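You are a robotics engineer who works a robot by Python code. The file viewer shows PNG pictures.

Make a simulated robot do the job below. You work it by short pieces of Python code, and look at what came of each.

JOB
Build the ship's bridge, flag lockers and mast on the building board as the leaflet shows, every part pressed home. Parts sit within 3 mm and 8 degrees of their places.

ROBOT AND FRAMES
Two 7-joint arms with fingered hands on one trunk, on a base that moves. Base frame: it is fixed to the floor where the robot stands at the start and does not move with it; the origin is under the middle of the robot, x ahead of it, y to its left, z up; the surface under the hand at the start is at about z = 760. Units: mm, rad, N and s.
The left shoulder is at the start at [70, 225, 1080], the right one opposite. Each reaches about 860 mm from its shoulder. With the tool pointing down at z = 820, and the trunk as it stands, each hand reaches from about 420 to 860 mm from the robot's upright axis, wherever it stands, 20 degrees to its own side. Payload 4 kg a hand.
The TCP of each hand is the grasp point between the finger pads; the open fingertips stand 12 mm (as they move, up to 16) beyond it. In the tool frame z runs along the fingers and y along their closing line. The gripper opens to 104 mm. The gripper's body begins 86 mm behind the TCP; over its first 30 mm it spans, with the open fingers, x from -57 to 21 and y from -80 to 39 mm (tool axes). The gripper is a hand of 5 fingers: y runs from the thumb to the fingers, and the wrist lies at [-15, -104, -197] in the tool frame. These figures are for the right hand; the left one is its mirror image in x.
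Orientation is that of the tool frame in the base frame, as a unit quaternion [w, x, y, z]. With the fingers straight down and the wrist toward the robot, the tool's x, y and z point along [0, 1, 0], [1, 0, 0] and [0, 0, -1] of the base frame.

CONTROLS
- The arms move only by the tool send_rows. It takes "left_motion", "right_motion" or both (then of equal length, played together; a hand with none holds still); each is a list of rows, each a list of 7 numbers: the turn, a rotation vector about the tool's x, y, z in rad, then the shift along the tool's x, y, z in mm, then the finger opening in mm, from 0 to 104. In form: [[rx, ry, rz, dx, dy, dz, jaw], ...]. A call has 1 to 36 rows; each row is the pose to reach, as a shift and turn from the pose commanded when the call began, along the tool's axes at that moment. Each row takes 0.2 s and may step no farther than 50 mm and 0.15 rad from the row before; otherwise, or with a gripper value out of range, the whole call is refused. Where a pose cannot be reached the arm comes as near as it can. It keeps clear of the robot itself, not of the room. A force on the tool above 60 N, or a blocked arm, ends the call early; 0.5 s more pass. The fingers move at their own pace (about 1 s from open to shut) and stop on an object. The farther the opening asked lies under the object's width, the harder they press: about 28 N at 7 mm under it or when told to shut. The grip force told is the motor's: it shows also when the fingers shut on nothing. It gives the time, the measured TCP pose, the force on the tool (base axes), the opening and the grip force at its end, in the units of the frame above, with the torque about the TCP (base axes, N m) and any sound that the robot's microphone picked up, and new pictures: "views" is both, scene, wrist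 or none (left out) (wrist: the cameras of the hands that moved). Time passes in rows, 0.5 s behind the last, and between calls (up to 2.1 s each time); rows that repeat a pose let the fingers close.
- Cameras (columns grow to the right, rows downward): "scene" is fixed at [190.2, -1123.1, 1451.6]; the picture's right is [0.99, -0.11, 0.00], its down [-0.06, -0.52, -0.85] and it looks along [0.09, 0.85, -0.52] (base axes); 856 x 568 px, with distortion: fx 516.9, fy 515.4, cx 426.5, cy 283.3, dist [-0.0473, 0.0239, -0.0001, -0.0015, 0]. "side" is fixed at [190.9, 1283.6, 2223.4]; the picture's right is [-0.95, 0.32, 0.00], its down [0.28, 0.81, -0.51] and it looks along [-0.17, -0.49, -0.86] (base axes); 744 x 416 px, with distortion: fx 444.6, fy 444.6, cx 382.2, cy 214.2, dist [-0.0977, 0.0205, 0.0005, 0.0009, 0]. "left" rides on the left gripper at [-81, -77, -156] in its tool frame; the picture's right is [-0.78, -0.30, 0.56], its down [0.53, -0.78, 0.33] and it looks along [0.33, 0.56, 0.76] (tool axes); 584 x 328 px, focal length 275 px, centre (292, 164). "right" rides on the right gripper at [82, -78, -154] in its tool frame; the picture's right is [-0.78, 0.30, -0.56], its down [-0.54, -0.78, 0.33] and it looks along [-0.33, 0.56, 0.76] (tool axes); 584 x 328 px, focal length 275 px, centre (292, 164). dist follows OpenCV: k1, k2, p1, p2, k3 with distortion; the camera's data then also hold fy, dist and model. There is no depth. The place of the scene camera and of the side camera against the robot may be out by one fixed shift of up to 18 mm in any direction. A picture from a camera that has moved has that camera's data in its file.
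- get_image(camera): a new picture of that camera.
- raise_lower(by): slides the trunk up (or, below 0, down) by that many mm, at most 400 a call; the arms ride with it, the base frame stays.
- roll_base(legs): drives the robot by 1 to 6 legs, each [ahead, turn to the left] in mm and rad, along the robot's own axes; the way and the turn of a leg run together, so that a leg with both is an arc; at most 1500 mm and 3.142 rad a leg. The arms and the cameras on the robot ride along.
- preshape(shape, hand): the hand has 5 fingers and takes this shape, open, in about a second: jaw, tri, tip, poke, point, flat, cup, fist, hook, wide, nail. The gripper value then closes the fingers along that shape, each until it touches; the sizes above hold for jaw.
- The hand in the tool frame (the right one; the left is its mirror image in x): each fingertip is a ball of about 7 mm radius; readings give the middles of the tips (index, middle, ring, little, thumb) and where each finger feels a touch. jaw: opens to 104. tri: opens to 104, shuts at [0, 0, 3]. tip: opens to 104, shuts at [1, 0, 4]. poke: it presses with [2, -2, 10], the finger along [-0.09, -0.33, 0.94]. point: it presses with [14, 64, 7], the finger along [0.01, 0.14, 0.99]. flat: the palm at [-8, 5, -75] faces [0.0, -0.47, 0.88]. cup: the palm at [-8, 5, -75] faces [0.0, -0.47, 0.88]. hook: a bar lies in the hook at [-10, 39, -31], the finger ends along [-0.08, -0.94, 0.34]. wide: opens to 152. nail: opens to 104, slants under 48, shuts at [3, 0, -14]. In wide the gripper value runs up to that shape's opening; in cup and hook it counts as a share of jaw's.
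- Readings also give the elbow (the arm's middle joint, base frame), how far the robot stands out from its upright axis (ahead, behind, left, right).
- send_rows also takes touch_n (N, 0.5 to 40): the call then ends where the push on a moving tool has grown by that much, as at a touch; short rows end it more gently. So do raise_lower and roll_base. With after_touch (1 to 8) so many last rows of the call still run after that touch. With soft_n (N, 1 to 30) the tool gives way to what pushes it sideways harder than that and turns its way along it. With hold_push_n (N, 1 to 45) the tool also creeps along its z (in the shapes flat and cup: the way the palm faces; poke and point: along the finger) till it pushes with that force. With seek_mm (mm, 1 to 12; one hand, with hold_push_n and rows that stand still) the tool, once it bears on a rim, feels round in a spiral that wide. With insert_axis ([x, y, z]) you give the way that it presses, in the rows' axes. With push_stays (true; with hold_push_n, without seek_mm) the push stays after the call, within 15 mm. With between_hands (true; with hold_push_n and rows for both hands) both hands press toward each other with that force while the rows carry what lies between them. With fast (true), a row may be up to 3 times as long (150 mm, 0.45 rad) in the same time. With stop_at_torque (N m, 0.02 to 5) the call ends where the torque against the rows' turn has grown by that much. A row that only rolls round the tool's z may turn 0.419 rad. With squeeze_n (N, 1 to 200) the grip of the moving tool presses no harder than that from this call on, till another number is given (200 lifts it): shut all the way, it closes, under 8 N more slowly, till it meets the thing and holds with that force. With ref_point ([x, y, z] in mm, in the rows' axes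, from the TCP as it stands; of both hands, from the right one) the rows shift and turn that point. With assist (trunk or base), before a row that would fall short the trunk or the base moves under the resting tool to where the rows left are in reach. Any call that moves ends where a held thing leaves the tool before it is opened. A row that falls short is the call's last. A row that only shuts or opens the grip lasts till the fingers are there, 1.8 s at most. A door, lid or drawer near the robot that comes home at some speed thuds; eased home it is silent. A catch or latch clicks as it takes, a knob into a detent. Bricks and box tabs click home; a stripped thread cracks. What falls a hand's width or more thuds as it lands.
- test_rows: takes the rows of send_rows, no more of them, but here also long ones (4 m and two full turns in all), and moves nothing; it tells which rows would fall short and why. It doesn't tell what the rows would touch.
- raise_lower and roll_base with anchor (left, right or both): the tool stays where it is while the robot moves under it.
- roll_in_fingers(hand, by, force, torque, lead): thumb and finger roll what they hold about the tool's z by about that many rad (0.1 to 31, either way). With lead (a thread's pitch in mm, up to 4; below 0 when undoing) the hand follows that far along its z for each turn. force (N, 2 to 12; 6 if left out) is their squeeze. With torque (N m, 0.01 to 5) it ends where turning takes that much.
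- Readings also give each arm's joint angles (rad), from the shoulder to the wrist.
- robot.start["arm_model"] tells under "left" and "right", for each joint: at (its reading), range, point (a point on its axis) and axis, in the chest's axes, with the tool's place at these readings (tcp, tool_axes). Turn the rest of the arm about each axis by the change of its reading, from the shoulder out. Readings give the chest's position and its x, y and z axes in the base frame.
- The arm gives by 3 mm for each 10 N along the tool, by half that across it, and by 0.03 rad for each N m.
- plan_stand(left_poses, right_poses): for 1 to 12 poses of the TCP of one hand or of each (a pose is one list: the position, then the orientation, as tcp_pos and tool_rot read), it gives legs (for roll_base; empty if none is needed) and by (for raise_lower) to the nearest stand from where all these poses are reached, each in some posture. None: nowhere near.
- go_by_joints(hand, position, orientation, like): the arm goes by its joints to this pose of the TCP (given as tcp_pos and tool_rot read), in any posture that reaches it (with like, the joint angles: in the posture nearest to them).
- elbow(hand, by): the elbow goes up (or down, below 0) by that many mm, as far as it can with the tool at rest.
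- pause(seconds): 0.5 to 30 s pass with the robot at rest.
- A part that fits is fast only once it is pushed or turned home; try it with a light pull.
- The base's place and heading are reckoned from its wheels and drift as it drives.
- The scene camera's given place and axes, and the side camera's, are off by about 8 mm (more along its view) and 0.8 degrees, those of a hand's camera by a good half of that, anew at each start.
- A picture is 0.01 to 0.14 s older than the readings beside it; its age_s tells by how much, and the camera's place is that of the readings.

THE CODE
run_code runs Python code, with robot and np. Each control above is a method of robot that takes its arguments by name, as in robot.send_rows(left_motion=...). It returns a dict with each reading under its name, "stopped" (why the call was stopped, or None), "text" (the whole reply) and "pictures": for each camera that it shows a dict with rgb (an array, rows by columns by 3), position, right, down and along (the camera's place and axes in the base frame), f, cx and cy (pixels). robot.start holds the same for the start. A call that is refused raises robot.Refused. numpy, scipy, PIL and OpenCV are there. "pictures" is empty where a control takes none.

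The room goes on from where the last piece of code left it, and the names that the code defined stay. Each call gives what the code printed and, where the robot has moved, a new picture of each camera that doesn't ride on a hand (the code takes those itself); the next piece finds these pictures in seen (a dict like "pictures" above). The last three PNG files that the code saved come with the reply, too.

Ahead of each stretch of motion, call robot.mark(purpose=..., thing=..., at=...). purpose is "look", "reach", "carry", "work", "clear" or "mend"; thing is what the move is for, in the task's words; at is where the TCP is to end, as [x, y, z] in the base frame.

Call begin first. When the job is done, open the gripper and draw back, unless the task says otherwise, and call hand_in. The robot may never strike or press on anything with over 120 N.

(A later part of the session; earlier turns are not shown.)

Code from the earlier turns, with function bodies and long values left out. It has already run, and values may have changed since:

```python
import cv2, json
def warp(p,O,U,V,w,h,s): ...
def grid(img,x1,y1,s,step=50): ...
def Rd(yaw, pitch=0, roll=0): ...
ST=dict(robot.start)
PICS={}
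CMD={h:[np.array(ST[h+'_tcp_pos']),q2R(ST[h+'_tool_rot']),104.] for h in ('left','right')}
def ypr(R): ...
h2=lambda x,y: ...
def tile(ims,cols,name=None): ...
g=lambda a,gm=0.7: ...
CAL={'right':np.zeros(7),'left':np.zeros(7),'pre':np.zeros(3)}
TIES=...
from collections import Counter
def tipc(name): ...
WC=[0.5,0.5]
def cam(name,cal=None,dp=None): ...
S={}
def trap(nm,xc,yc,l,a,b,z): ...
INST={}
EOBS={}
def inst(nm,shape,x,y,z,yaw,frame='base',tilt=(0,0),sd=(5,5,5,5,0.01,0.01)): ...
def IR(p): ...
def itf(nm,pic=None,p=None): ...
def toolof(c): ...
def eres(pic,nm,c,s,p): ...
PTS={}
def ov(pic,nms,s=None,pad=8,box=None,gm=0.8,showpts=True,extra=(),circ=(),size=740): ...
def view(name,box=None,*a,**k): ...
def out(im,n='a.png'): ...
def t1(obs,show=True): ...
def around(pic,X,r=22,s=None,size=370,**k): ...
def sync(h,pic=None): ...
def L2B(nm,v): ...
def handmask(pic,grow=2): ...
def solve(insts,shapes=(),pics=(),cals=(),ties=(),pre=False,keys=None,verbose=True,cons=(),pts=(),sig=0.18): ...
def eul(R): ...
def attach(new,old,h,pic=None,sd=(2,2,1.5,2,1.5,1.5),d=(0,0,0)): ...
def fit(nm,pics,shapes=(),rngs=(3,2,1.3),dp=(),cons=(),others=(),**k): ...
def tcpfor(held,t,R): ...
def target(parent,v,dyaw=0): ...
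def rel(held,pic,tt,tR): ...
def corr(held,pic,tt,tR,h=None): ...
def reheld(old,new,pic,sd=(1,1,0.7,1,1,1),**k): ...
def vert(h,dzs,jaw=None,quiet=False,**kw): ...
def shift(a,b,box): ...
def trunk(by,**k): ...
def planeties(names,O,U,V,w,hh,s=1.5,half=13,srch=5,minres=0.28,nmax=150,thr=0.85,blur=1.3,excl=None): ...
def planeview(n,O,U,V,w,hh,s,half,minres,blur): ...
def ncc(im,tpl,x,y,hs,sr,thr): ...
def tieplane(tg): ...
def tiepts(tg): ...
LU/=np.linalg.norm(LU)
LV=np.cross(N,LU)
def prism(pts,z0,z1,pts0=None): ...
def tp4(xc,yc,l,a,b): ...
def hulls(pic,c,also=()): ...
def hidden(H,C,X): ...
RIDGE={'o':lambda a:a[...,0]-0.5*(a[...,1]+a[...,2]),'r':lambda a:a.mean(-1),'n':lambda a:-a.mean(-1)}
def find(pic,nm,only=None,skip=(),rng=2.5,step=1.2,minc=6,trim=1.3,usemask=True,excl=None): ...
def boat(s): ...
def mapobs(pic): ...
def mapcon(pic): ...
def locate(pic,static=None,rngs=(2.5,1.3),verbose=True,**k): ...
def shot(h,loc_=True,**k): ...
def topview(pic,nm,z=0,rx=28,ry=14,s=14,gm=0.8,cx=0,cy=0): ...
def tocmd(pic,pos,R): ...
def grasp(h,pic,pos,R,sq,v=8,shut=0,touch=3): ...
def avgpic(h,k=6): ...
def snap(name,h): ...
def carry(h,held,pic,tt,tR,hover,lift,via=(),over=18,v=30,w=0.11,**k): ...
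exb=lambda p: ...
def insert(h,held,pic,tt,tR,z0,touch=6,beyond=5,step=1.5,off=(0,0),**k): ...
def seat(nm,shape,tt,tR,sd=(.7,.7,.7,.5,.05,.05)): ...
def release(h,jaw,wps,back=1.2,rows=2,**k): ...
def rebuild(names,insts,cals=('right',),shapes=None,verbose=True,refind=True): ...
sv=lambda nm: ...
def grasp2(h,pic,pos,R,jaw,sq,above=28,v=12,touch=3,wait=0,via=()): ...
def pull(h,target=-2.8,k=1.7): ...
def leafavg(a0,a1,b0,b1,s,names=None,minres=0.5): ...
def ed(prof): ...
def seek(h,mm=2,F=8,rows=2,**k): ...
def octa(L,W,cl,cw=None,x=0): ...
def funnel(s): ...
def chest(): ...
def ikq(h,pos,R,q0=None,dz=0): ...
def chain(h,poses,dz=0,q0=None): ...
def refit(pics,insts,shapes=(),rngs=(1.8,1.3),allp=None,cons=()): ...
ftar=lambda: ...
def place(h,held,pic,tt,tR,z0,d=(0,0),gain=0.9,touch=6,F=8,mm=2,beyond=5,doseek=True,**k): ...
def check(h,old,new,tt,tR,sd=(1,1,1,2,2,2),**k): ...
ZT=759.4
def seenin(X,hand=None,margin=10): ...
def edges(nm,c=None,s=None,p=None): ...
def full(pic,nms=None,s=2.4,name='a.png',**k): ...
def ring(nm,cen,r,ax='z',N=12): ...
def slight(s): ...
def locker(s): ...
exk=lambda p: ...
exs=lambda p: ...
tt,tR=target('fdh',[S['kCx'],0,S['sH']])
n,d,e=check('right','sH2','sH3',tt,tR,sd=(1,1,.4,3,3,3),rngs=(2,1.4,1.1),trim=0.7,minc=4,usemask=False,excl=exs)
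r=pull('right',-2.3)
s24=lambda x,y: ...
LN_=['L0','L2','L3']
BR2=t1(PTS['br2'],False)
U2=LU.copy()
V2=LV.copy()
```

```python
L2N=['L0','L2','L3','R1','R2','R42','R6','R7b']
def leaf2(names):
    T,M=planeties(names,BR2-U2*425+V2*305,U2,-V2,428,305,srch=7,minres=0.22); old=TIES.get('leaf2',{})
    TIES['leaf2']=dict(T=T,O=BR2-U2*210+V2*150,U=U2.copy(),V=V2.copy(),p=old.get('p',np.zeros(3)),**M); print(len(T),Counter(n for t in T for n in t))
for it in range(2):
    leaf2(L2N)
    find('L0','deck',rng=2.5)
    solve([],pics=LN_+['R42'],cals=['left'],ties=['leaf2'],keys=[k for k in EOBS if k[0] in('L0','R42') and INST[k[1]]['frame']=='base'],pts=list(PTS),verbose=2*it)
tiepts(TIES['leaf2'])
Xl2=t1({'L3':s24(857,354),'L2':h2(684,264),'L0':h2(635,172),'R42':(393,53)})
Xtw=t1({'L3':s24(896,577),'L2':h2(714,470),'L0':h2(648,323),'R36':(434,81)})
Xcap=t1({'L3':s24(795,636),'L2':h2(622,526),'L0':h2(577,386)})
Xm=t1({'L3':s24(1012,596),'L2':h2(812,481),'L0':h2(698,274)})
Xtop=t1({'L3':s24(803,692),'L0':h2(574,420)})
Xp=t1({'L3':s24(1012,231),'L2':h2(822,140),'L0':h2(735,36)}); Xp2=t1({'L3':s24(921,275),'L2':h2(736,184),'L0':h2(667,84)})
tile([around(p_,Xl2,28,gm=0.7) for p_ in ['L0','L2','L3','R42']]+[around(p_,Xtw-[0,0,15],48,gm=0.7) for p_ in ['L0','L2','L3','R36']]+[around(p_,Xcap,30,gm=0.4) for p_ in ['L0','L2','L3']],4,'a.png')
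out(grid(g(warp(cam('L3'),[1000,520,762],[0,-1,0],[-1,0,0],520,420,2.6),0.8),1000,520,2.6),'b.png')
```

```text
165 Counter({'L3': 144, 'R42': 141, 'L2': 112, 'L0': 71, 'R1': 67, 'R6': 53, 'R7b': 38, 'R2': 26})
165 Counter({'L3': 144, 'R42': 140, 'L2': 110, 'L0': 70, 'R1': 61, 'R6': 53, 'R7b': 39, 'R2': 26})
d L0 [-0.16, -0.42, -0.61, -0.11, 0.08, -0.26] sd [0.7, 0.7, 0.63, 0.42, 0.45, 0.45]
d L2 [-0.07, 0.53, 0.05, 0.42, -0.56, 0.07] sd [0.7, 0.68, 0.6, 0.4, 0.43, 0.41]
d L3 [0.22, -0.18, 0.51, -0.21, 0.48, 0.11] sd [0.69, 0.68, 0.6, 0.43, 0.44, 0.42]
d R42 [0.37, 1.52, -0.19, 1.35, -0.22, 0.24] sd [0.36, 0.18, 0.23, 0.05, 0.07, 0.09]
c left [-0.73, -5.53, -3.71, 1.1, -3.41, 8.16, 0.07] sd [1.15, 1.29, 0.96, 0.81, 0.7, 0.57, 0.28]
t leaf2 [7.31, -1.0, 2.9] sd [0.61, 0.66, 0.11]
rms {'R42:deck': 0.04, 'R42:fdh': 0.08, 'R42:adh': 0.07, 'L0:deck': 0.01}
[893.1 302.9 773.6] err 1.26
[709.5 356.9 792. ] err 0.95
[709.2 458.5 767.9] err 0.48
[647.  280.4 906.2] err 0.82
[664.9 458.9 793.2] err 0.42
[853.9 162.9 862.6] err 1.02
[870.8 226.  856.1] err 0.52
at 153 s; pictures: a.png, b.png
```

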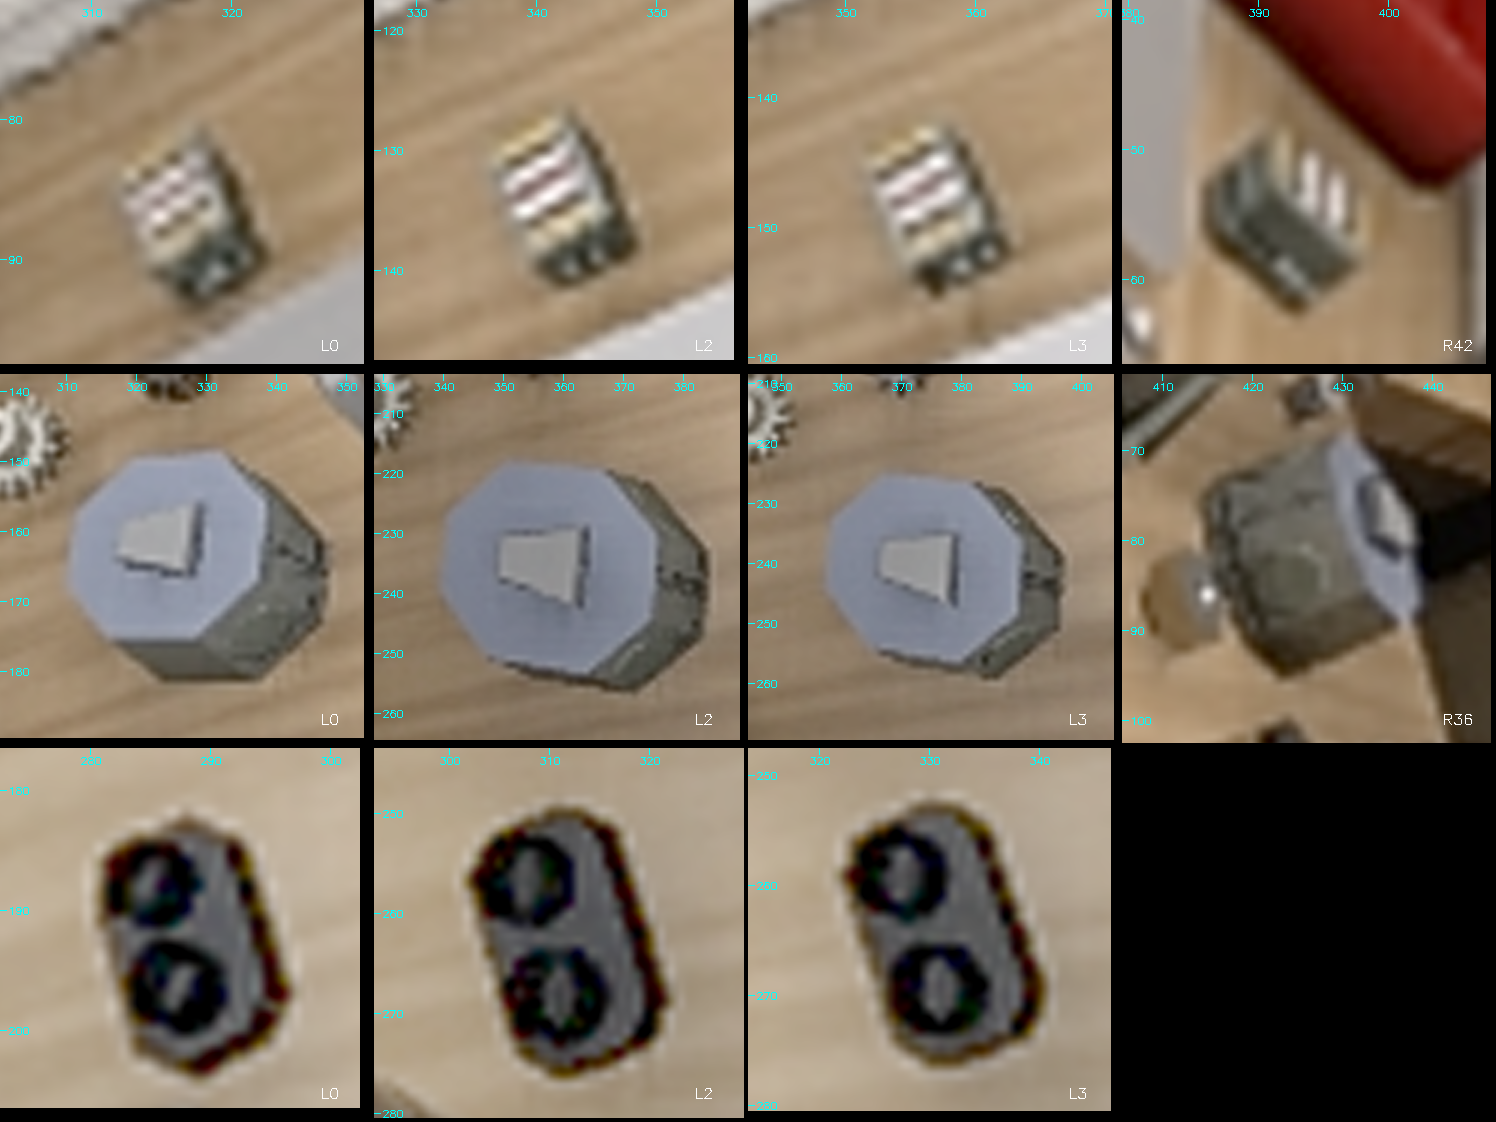

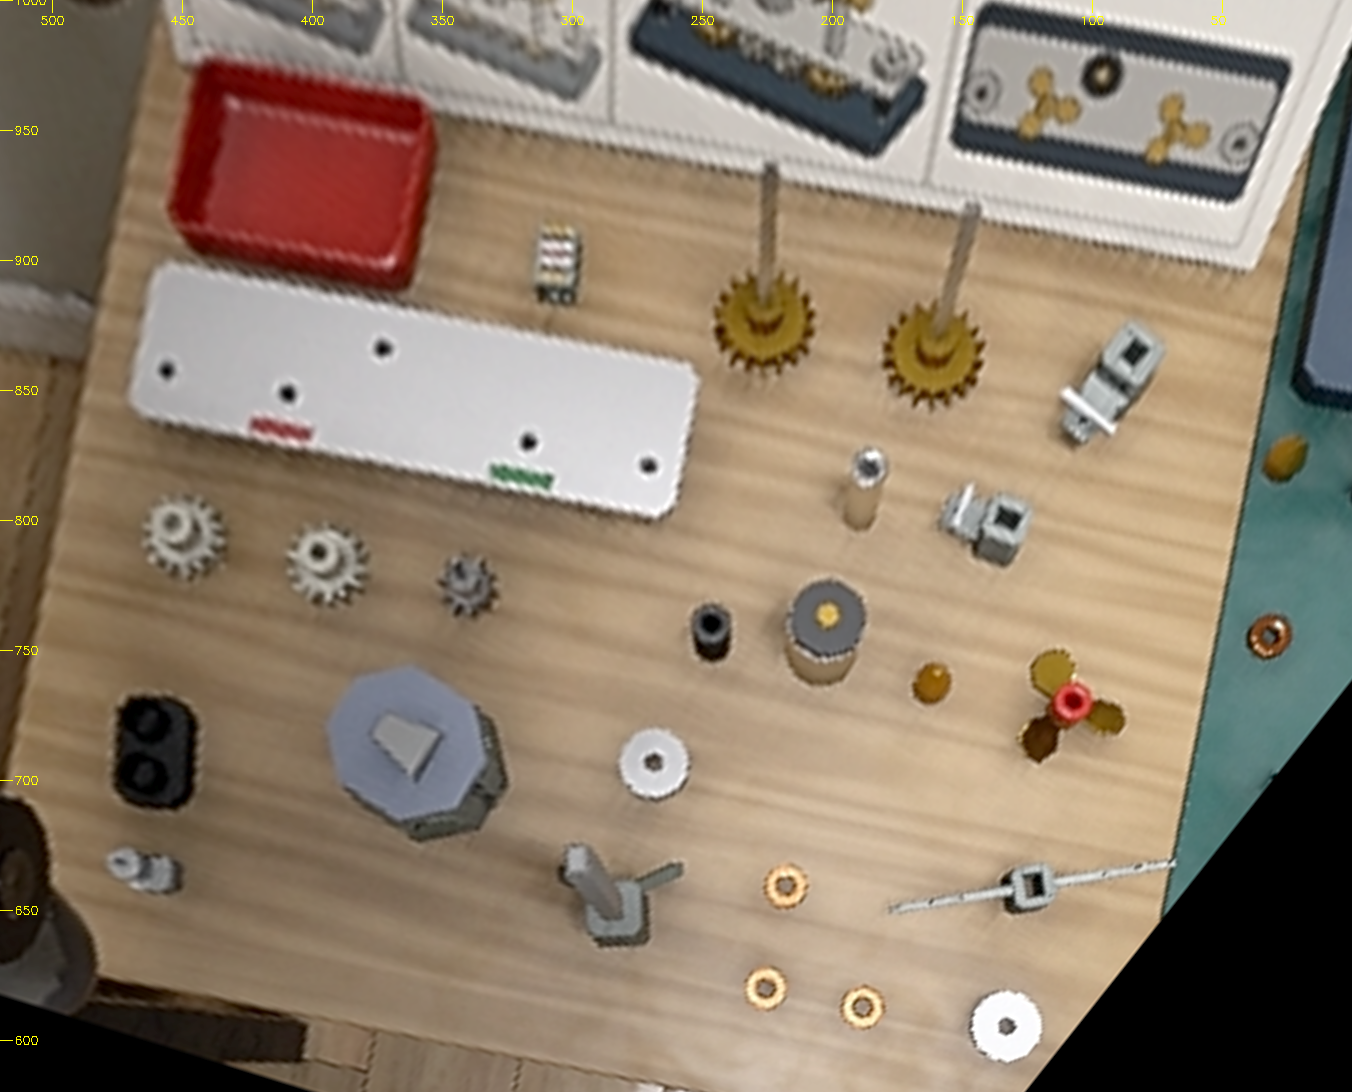

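```python
inst('lk1','lock',Xl2[0],Xl2[1],ZT+13.9,90,sd=(3,3,.5,15,.01,.01))
for p_ in('L0','L2','L3','R42'): PICS[p_].setdefault('present',[])
fit('lk1',['L0','L2','L3','R42'],rngs=(1.6,1.2,1.0),trim=0.7)
gy=INST['lk1']['p'][3]-180; gp=L2B('lk1',[0,0,0]); pl=L2B('fdh',[S['kLx'],S['kLy'],14])
for dz in (0,-70,-120):
  for ro in (20,28,35):
    print('dz',dz,'roll',ro, (Rd(gy,0,ro)@[15,-104,-197]))
    chain('left',[(gp+[0,0,60],Rd(gy,0,ro)),(gp,Rd(gy,0,ro)),(pl,Rd(-101,0,ro))],dz=dz)
```

```text
i lk1 [895.33, 304.82, 773.39, 84.69, -0.0, 0.0] sd [0.13, 0.08, 0.13, 0.45, 0.01, 0.01]
rms {'L0:lk1': 0.22, 'L2:lk1': 0.2, 'L3:lk1': 0.14, 'R42:lk1': 0.27}
dz 0 roll 20 [-43.4 108.5 190.2]
   [895. 305. 833.] [-95.3   0.   20. ] err 28 margin 0.09 [1.33, 0.32, -1.0, 0.13, 1.78, -1.27, -2.16] elbow [ 520.  315. 1089.]
   [895. 305. 773.] [-95.3   0.   20. ] err 38 margin 0.09 [1.23, 0.31, -1.0, 0.13, 1.82, -1.16, -2.23] elbow [ 514.  312. 1060.]
   [592. -99. 831.] [-101.   -0.   20.] err 0 margin 0.71 [0.93, 0.31, -1.26, 1.79, 1.0, -1.05, -0.55] elbow [470. 307. 970.]
dz 0 roll 28 [-69.3 110.9 181. ]
   [895. 305. 833.] [-95.3  -0.   28. ] err 14 margin 0.09 [1.31, 0.34, -1.09, 0.13, 1.96, -1.22, -2.28] elbow [ 518.  320. 1084.]
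   [895. 305. 773.] [-95.3  -0.   28. ] err 25 margin 0.09 [1.22, 0.33, -1.07, 0.13, 1.99, -1.12, -2.35] elbow [ 510.  316. 1054.]
   [592. -99. 831.] [-101.   -0.   28.] err 0 margin 0.64 [0.89, 0.34, -1.28, 1.88, 0.82, -1.0, -0.52] elbow [460. 316. 961.]
dz 0 roll 35 [-90.7 112.9 170. ]
   [895. 305. 833.] [-95.3  -0.   35. ] err 2 margin 0.09 [1.28, 0.35, -0.96, 0.13, 1.92, -1.2, -2.39] elbow [ 514.  325. 1077.]
   [895. 305. 773.] [-95.3  -0.   35. ] err 14 margin 0.09 [1.18, 0.34, -0.89, 0.13, 1.9, -1.1, -2.47] elbow [ 507.  320. 1048.]
   [592. -99. 831.] [-101.   -0.   35.] err 0 margin 0.58 [0.71, 0.31, -1.15, 1.94, 0.63, -1.05, -0.64] elbow [423. 308. 918.]
dz -70 roll 20 [-43.4 108.5 190.2]
   [895. 305. 833.] [-95.3   0.   20. ] err 21 margin 0.09 [1.44, 0.33, -0.97, 0.13, 1.72, -1.38, -2.09] elbow [ 525.  317. 1054.]
   [895. 305. 773.] [-95.3   0.   20. ] err 27 margin 0.09 [1.34, 0.33, -0.97, 0.13, 1.76, -1.29, -2.15] elbow [ 521.  315. 1024.]
   [592. -99. 831.] [-101.   -0.   20.] err 0 margin 0.65 [1.09, 0.31, -1.24, 1.86, 1.11, -1.13, -0.45] elbow [496. 308. 945.]
dz -70 roll 28 [-69.3 110.9 181. ]
   [895. 305. 833.] [-95.3  -0.   28. ] err 6 margin 0.09 [1.42, 0.35, -0.92, 0.13, 1.75, -1.34, -2.19] elbow [ 523.  322. 1049.]
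   [895. 305. 773.] [-95.3  -0.   28. ] err 12 margin 0.09 [1.32, 0.34, -0.92, 0.13, 1.78, -1.25, -2.27] elbow [ 519.  320. 1019.]
   [592. -99. 831.] [-101.   -0.   28.] err 0 margin 0.56 [1.0, 0.32, -1.2, 1.95, 0.91, -1.14, -0.47] elbow [481. 310. 918.]
dz -70 roll 35 [-90.7 112.9 170. ]
   [895. 305. 833.] [-95.3  -0.   35. ] err 0 margin 0.44 [1.23, 0.44, -0.55, 0.48, 1.46, -1.32, -2.12] elbow [500. 356. 999.]
   [895. 305. 773.] [-95.3  -0.   35. ] err 0 margin 0.10 [1.28, 0.34, -0.56, 0.13, 1.52, -1.24, -2.37] elbow [ 515.  325. 1011.]
   [592. -99. 831.] [-101.   -0.   35.] err 0 margin 0.49 [0.74, 0.23, -1.0, 2.02, 0.69, -1.27, -0.65] elbow [436. 285. 853.]
dz -120 roll 20 [-43.4 108.5 190.2]
   [895. 305. 833.] [-95.3   0.   20. ] err 19 margin 0.09 [1.51, 0.33, -0.96, 0.13, 1.7, -1.44, -2.04] elbow [ 526.  318. 1029.]
   [895. 305. 773.] [-95.3   0.   20. ] err 22 margin 0.09 [1.42, 0.33, -0.97, 0.13, 1.73, -1.36, -2.1] elbow [525. 317. 999.]
   [592. -99. 831.] [-101.   -0.   20.] err 0 margin 0.63 [1.23, 0.31, -1.24, 1.88, 1.22, -1.16, -0.4] elbow [513. 308. 935.]
dz -120 roll 28 [-69.3 110.9 181. ]
   [895. 305. 833.] [-95.3  -0.   28. ] err 3 margin 0.09 [1.5, 0.35, -0.92, 0.13, 1.72, -1.41, -2.14] elbow [ 525.  323. 1024.]
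   [895. 305. 773.] [-95.3  -0.   28. ] err 7 margin 0.09 [1.4, 0.34, -0.91, 0.13, 1.74, -1.33, -2.21] elbow [522. 322. 994.]
   [592. -99. 831.] [-101.   -0.   28.] err 0 margin 0.54 [1.14, 0.31, -1.2, 1.98, 1.02, -1.18, -0.4] elbow [502. 310. 909.]
dz -120 roll 35 [-90.7 112.9 170. ]
   [895. 305. 833.] [-95.3  -0.   35. ] err 0 margin 0.52 [1.26, 0.44, -0.43, 0.55, 1.34, -1.41, -2.03] elbow [503. 357. 961.]
   [895. 305. 773.] [-95.3  -0.   35. ] err 0 margin 0.42 [1.22, 0.43, -0.56, 0.45, 1.48, -1.3, -2.14] elbow [501. 354. 948.]
   [592. -99. 831.] [-101.   -0.   35.] err 0 margin 0.46 [0.91, 0.24, -1.02, 2.05, 0.8, -1.32, -0.54] elbow [472. 288. 846.]
at 153 s; pictures: none, as the robot has not moved
```

```python
import inspect
import os
print(sorted(os.listdir('.'))[:80])
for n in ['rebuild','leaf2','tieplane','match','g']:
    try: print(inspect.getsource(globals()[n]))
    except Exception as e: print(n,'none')
r=robot.get_image(camera='scene'); im=r['pictures']['scene']['rgb']; out(cv2.resize(im,None,fx=1.8,fy=1.8,interpolation=cv2.INTER_CUBIC),'a.png')
out(view('L3',None,2.4),'b.png')
out(view('R48',None,2.4),'c.png')
```

```text
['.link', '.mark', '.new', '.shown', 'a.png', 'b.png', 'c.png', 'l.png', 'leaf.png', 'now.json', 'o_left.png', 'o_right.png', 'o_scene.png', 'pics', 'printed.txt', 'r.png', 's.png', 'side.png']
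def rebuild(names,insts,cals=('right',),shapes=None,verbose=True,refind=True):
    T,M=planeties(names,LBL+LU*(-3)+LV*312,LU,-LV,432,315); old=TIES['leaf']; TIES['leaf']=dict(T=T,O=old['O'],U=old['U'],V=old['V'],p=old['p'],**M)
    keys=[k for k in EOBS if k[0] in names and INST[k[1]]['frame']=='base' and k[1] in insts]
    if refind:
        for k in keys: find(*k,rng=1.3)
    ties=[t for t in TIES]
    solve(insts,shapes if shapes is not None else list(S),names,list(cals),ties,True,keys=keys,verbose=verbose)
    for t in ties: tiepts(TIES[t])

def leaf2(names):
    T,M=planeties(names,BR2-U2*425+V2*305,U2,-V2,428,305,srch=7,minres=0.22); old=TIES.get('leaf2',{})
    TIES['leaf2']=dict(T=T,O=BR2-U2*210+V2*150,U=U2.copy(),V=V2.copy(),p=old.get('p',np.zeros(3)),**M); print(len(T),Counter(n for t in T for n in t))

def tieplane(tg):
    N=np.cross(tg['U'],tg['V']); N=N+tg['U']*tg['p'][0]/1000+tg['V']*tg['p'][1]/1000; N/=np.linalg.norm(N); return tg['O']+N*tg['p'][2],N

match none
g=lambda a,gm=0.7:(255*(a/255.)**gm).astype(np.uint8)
at 153 s; pictures: a.png, b.png, c.png
```

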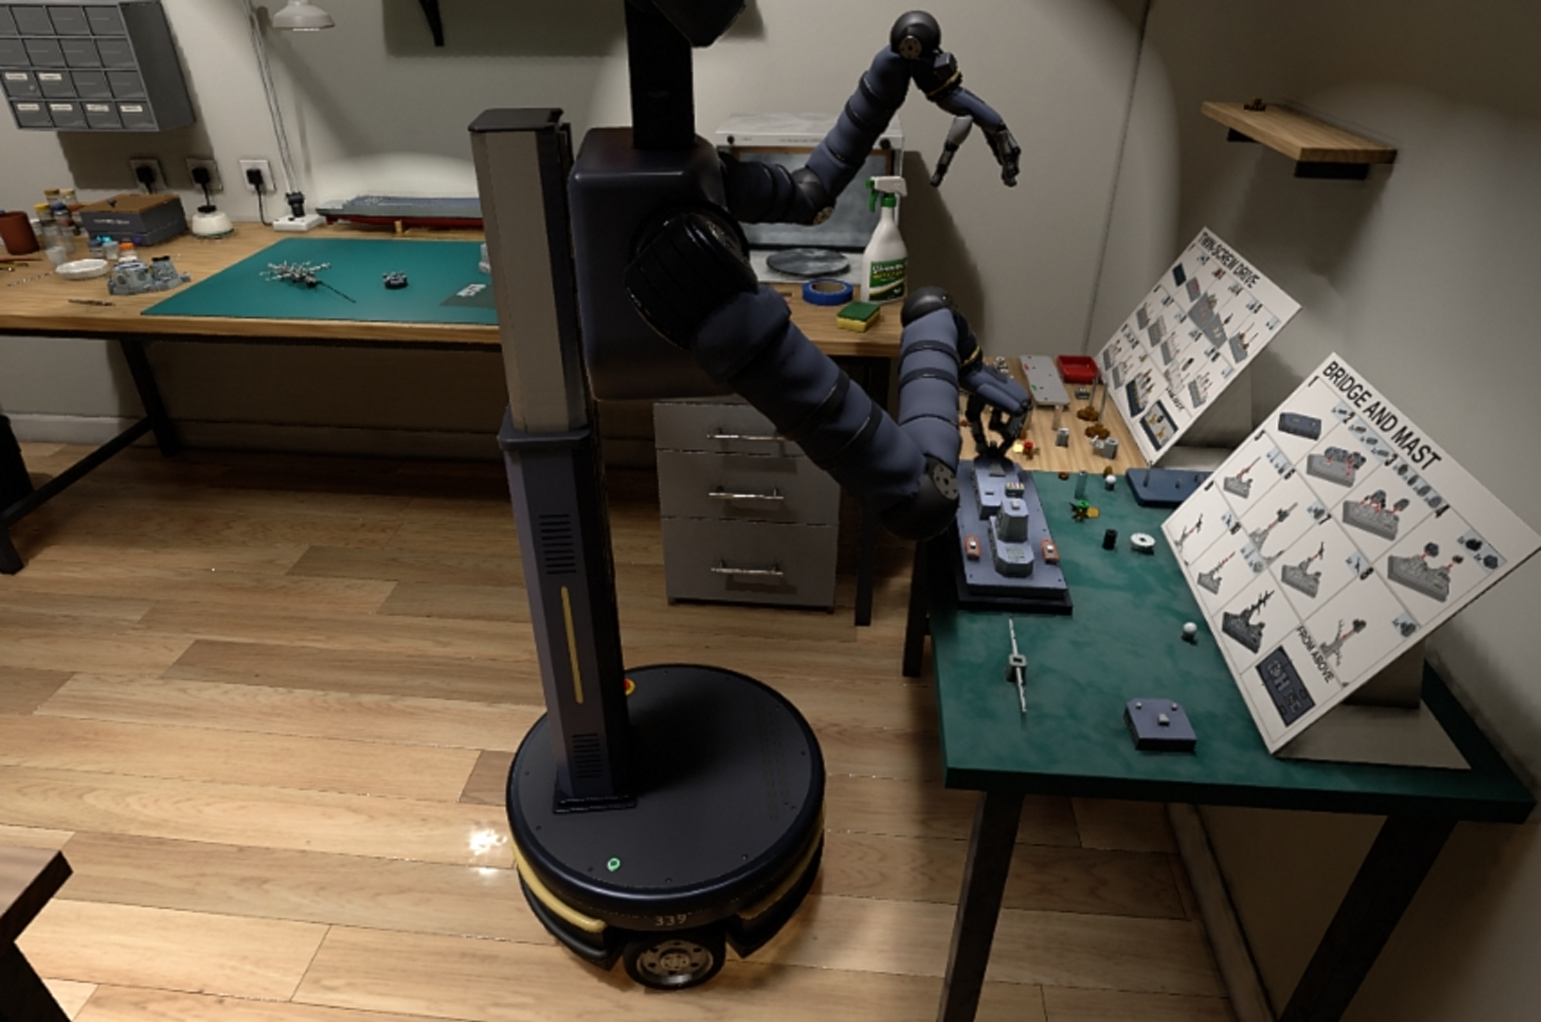

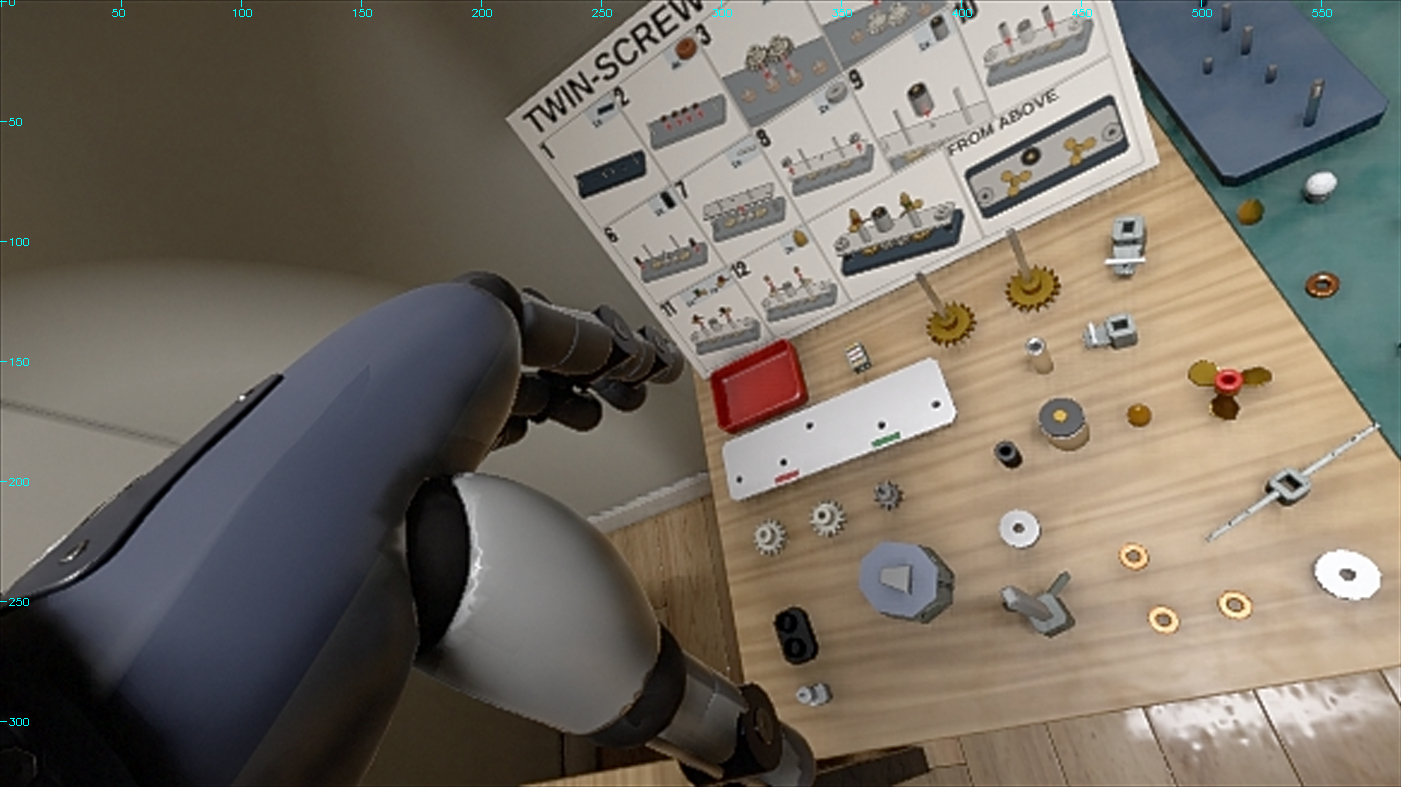

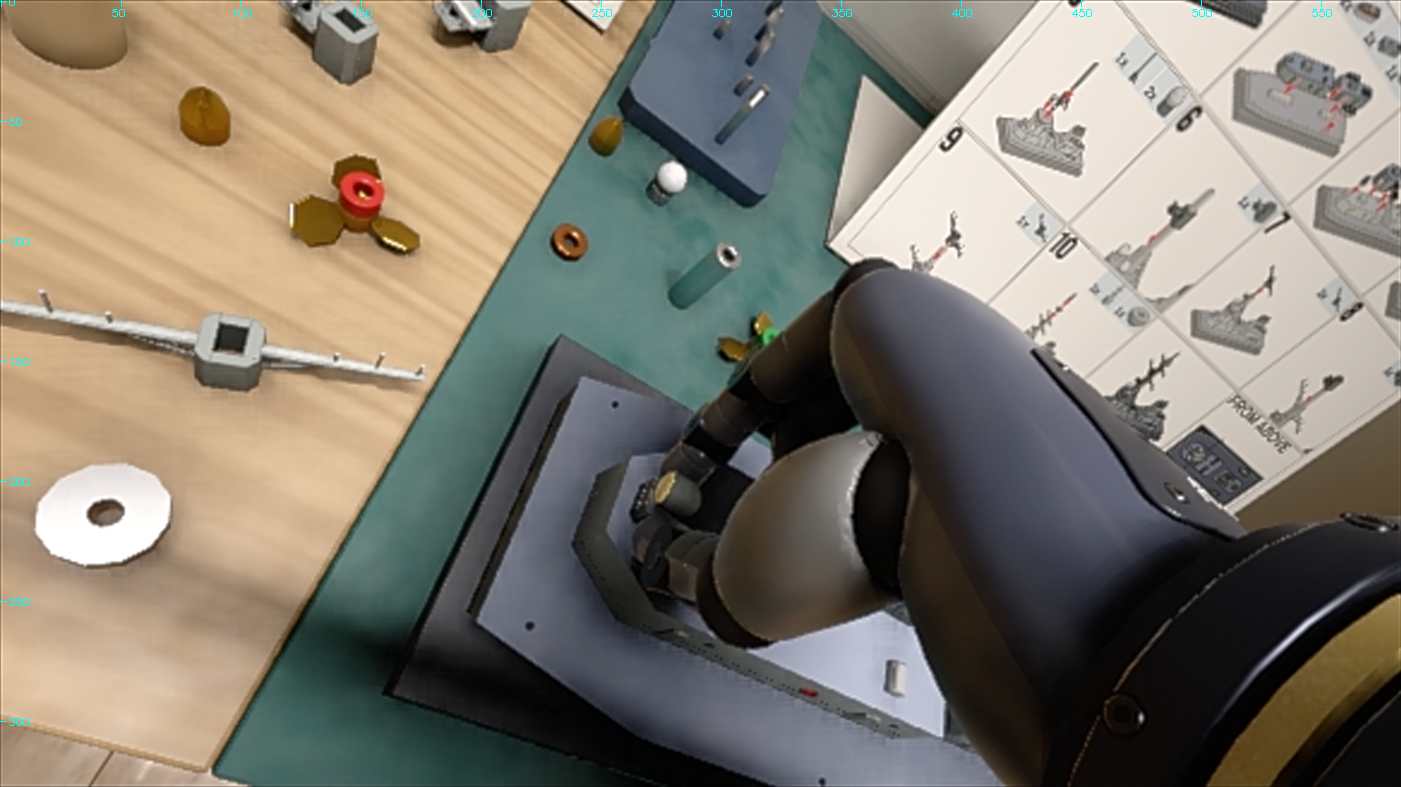

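```python
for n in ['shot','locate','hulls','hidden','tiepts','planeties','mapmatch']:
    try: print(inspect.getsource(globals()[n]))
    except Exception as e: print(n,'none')
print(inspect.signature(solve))
print(CAL, WC, RIDGE.keys())
print({k:(np.round(v[0],1),ypr(v[1]).round(1),v[2]) for k,v in CMD.items()})
print(ST['stands out'] if 'stands out' in ST else [k for k in ST])
```

```text
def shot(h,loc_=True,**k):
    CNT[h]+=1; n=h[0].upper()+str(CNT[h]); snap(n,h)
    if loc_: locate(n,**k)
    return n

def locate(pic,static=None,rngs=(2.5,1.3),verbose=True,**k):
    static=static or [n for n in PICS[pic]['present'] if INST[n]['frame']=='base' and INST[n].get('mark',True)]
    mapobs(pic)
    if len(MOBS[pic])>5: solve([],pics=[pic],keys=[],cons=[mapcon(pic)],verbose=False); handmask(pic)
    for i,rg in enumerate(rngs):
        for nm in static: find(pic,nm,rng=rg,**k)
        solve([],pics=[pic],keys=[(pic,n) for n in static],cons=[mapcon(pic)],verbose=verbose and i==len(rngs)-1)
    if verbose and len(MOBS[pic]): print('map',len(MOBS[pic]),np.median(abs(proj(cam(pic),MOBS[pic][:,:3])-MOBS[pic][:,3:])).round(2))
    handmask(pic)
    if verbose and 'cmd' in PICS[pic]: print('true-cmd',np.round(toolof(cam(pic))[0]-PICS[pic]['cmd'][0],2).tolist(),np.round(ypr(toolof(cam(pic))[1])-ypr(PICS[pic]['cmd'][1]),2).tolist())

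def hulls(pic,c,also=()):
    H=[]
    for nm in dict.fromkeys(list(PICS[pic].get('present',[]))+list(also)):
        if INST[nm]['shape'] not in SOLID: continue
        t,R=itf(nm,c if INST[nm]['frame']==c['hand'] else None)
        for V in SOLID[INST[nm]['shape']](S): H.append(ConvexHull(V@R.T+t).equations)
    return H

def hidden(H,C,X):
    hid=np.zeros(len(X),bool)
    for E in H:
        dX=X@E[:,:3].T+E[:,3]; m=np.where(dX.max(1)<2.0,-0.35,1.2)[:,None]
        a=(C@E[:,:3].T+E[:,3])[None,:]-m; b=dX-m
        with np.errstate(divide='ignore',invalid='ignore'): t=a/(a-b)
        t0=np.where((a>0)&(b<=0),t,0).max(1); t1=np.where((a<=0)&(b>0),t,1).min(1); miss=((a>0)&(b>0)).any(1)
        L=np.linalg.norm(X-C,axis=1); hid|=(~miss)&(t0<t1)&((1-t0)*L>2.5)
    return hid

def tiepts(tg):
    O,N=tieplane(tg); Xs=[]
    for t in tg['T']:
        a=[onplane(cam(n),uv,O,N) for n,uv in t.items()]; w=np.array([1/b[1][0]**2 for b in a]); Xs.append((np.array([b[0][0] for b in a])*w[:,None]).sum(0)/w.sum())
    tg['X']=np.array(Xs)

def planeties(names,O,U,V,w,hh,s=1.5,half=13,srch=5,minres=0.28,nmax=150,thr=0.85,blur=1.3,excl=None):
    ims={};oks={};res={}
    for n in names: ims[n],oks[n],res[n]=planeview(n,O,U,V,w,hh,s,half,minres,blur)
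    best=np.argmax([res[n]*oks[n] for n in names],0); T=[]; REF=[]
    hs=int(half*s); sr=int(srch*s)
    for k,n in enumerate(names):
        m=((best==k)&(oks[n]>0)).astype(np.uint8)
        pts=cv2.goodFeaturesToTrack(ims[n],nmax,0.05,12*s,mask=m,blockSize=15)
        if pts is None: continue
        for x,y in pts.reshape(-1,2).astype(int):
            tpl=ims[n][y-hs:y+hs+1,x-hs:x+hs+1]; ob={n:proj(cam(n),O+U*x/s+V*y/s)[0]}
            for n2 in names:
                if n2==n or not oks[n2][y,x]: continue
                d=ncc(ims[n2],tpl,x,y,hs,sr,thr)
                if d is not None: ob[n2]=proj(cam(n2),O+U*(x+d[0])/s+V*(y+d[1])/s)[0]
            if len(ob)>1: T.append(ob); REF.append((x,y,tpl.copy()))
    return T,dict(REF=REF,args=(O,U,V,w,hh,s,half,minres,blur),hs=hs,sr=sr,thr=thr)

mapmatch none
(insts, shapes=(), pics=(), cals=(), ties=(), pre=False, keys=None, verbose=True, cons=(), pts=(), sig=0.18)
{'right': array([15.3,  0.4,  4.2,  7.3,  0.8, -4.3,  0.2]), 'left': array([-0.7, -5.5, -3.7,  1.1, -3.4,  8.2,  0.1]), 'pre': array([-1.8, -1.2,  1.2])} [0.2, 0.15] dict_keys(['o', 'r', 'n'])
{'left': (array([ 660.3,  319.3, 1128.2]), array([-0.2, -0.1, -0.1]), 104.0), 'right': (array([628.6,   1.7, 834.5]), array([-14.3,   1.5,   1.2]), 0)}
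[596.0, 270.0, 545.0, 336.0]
at 153 s; pictures: none, as the robot has not moved
```

```python
im=leafavg(0,425,0,305,3.4); out(im,'a.png')
```

```text
[]
Traceback (most recent call last):
  File "code95", line 1, in <module>
    im=leafavg(0,425,0,305,3.4); out(im,'a.png')
  File "code64", line 14, in leafavg
    print(used); return np.clip(acc/W,0,255).astype(np.uint8)
                                ~~~^~
ZeroDivisionError: division by zero
at 153 s; pictures: none, as the robot has not moved
```

```python
ims=[]
for (a0,a1,b0,b1) in [(210,320,180,275),(315,425,180,275),(0,110,90,185),(105,215,0,95),(210,320,0,95),(315,425,0,95)]:
    try: ims.append(leafavg(a0,a1,b0,b1,6))
    except Exception as e: print(e)
tile(ims[:3],2,'a.png'); tile(ims[3:],2,'b.png')
```

```text
[('R14', np.float64(0.52)), ('R15', np.float64(0.52))]
[('R4', np.float64(1.03))]
[('R1', np.float64(0.52)), ('R2', np.float64(0.68)), ('R3', np.float64(0.96))]
[('R1', np.float64(0.52)), ('R2', np.float64(0.67)), ('R38', np.float64(0.67)), ('R39', np.float64(0.68))]
[('R4', np.float64(1.0)), ('R19', np.float64(0.61)), ('R20', np.float64(0.62))]
[('R20', np.float64(0.52)), ('R40', np.float64(1.08)), ('R41', np.float64(1.27))]
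at 153 s; pictures: a.png, b.png
```

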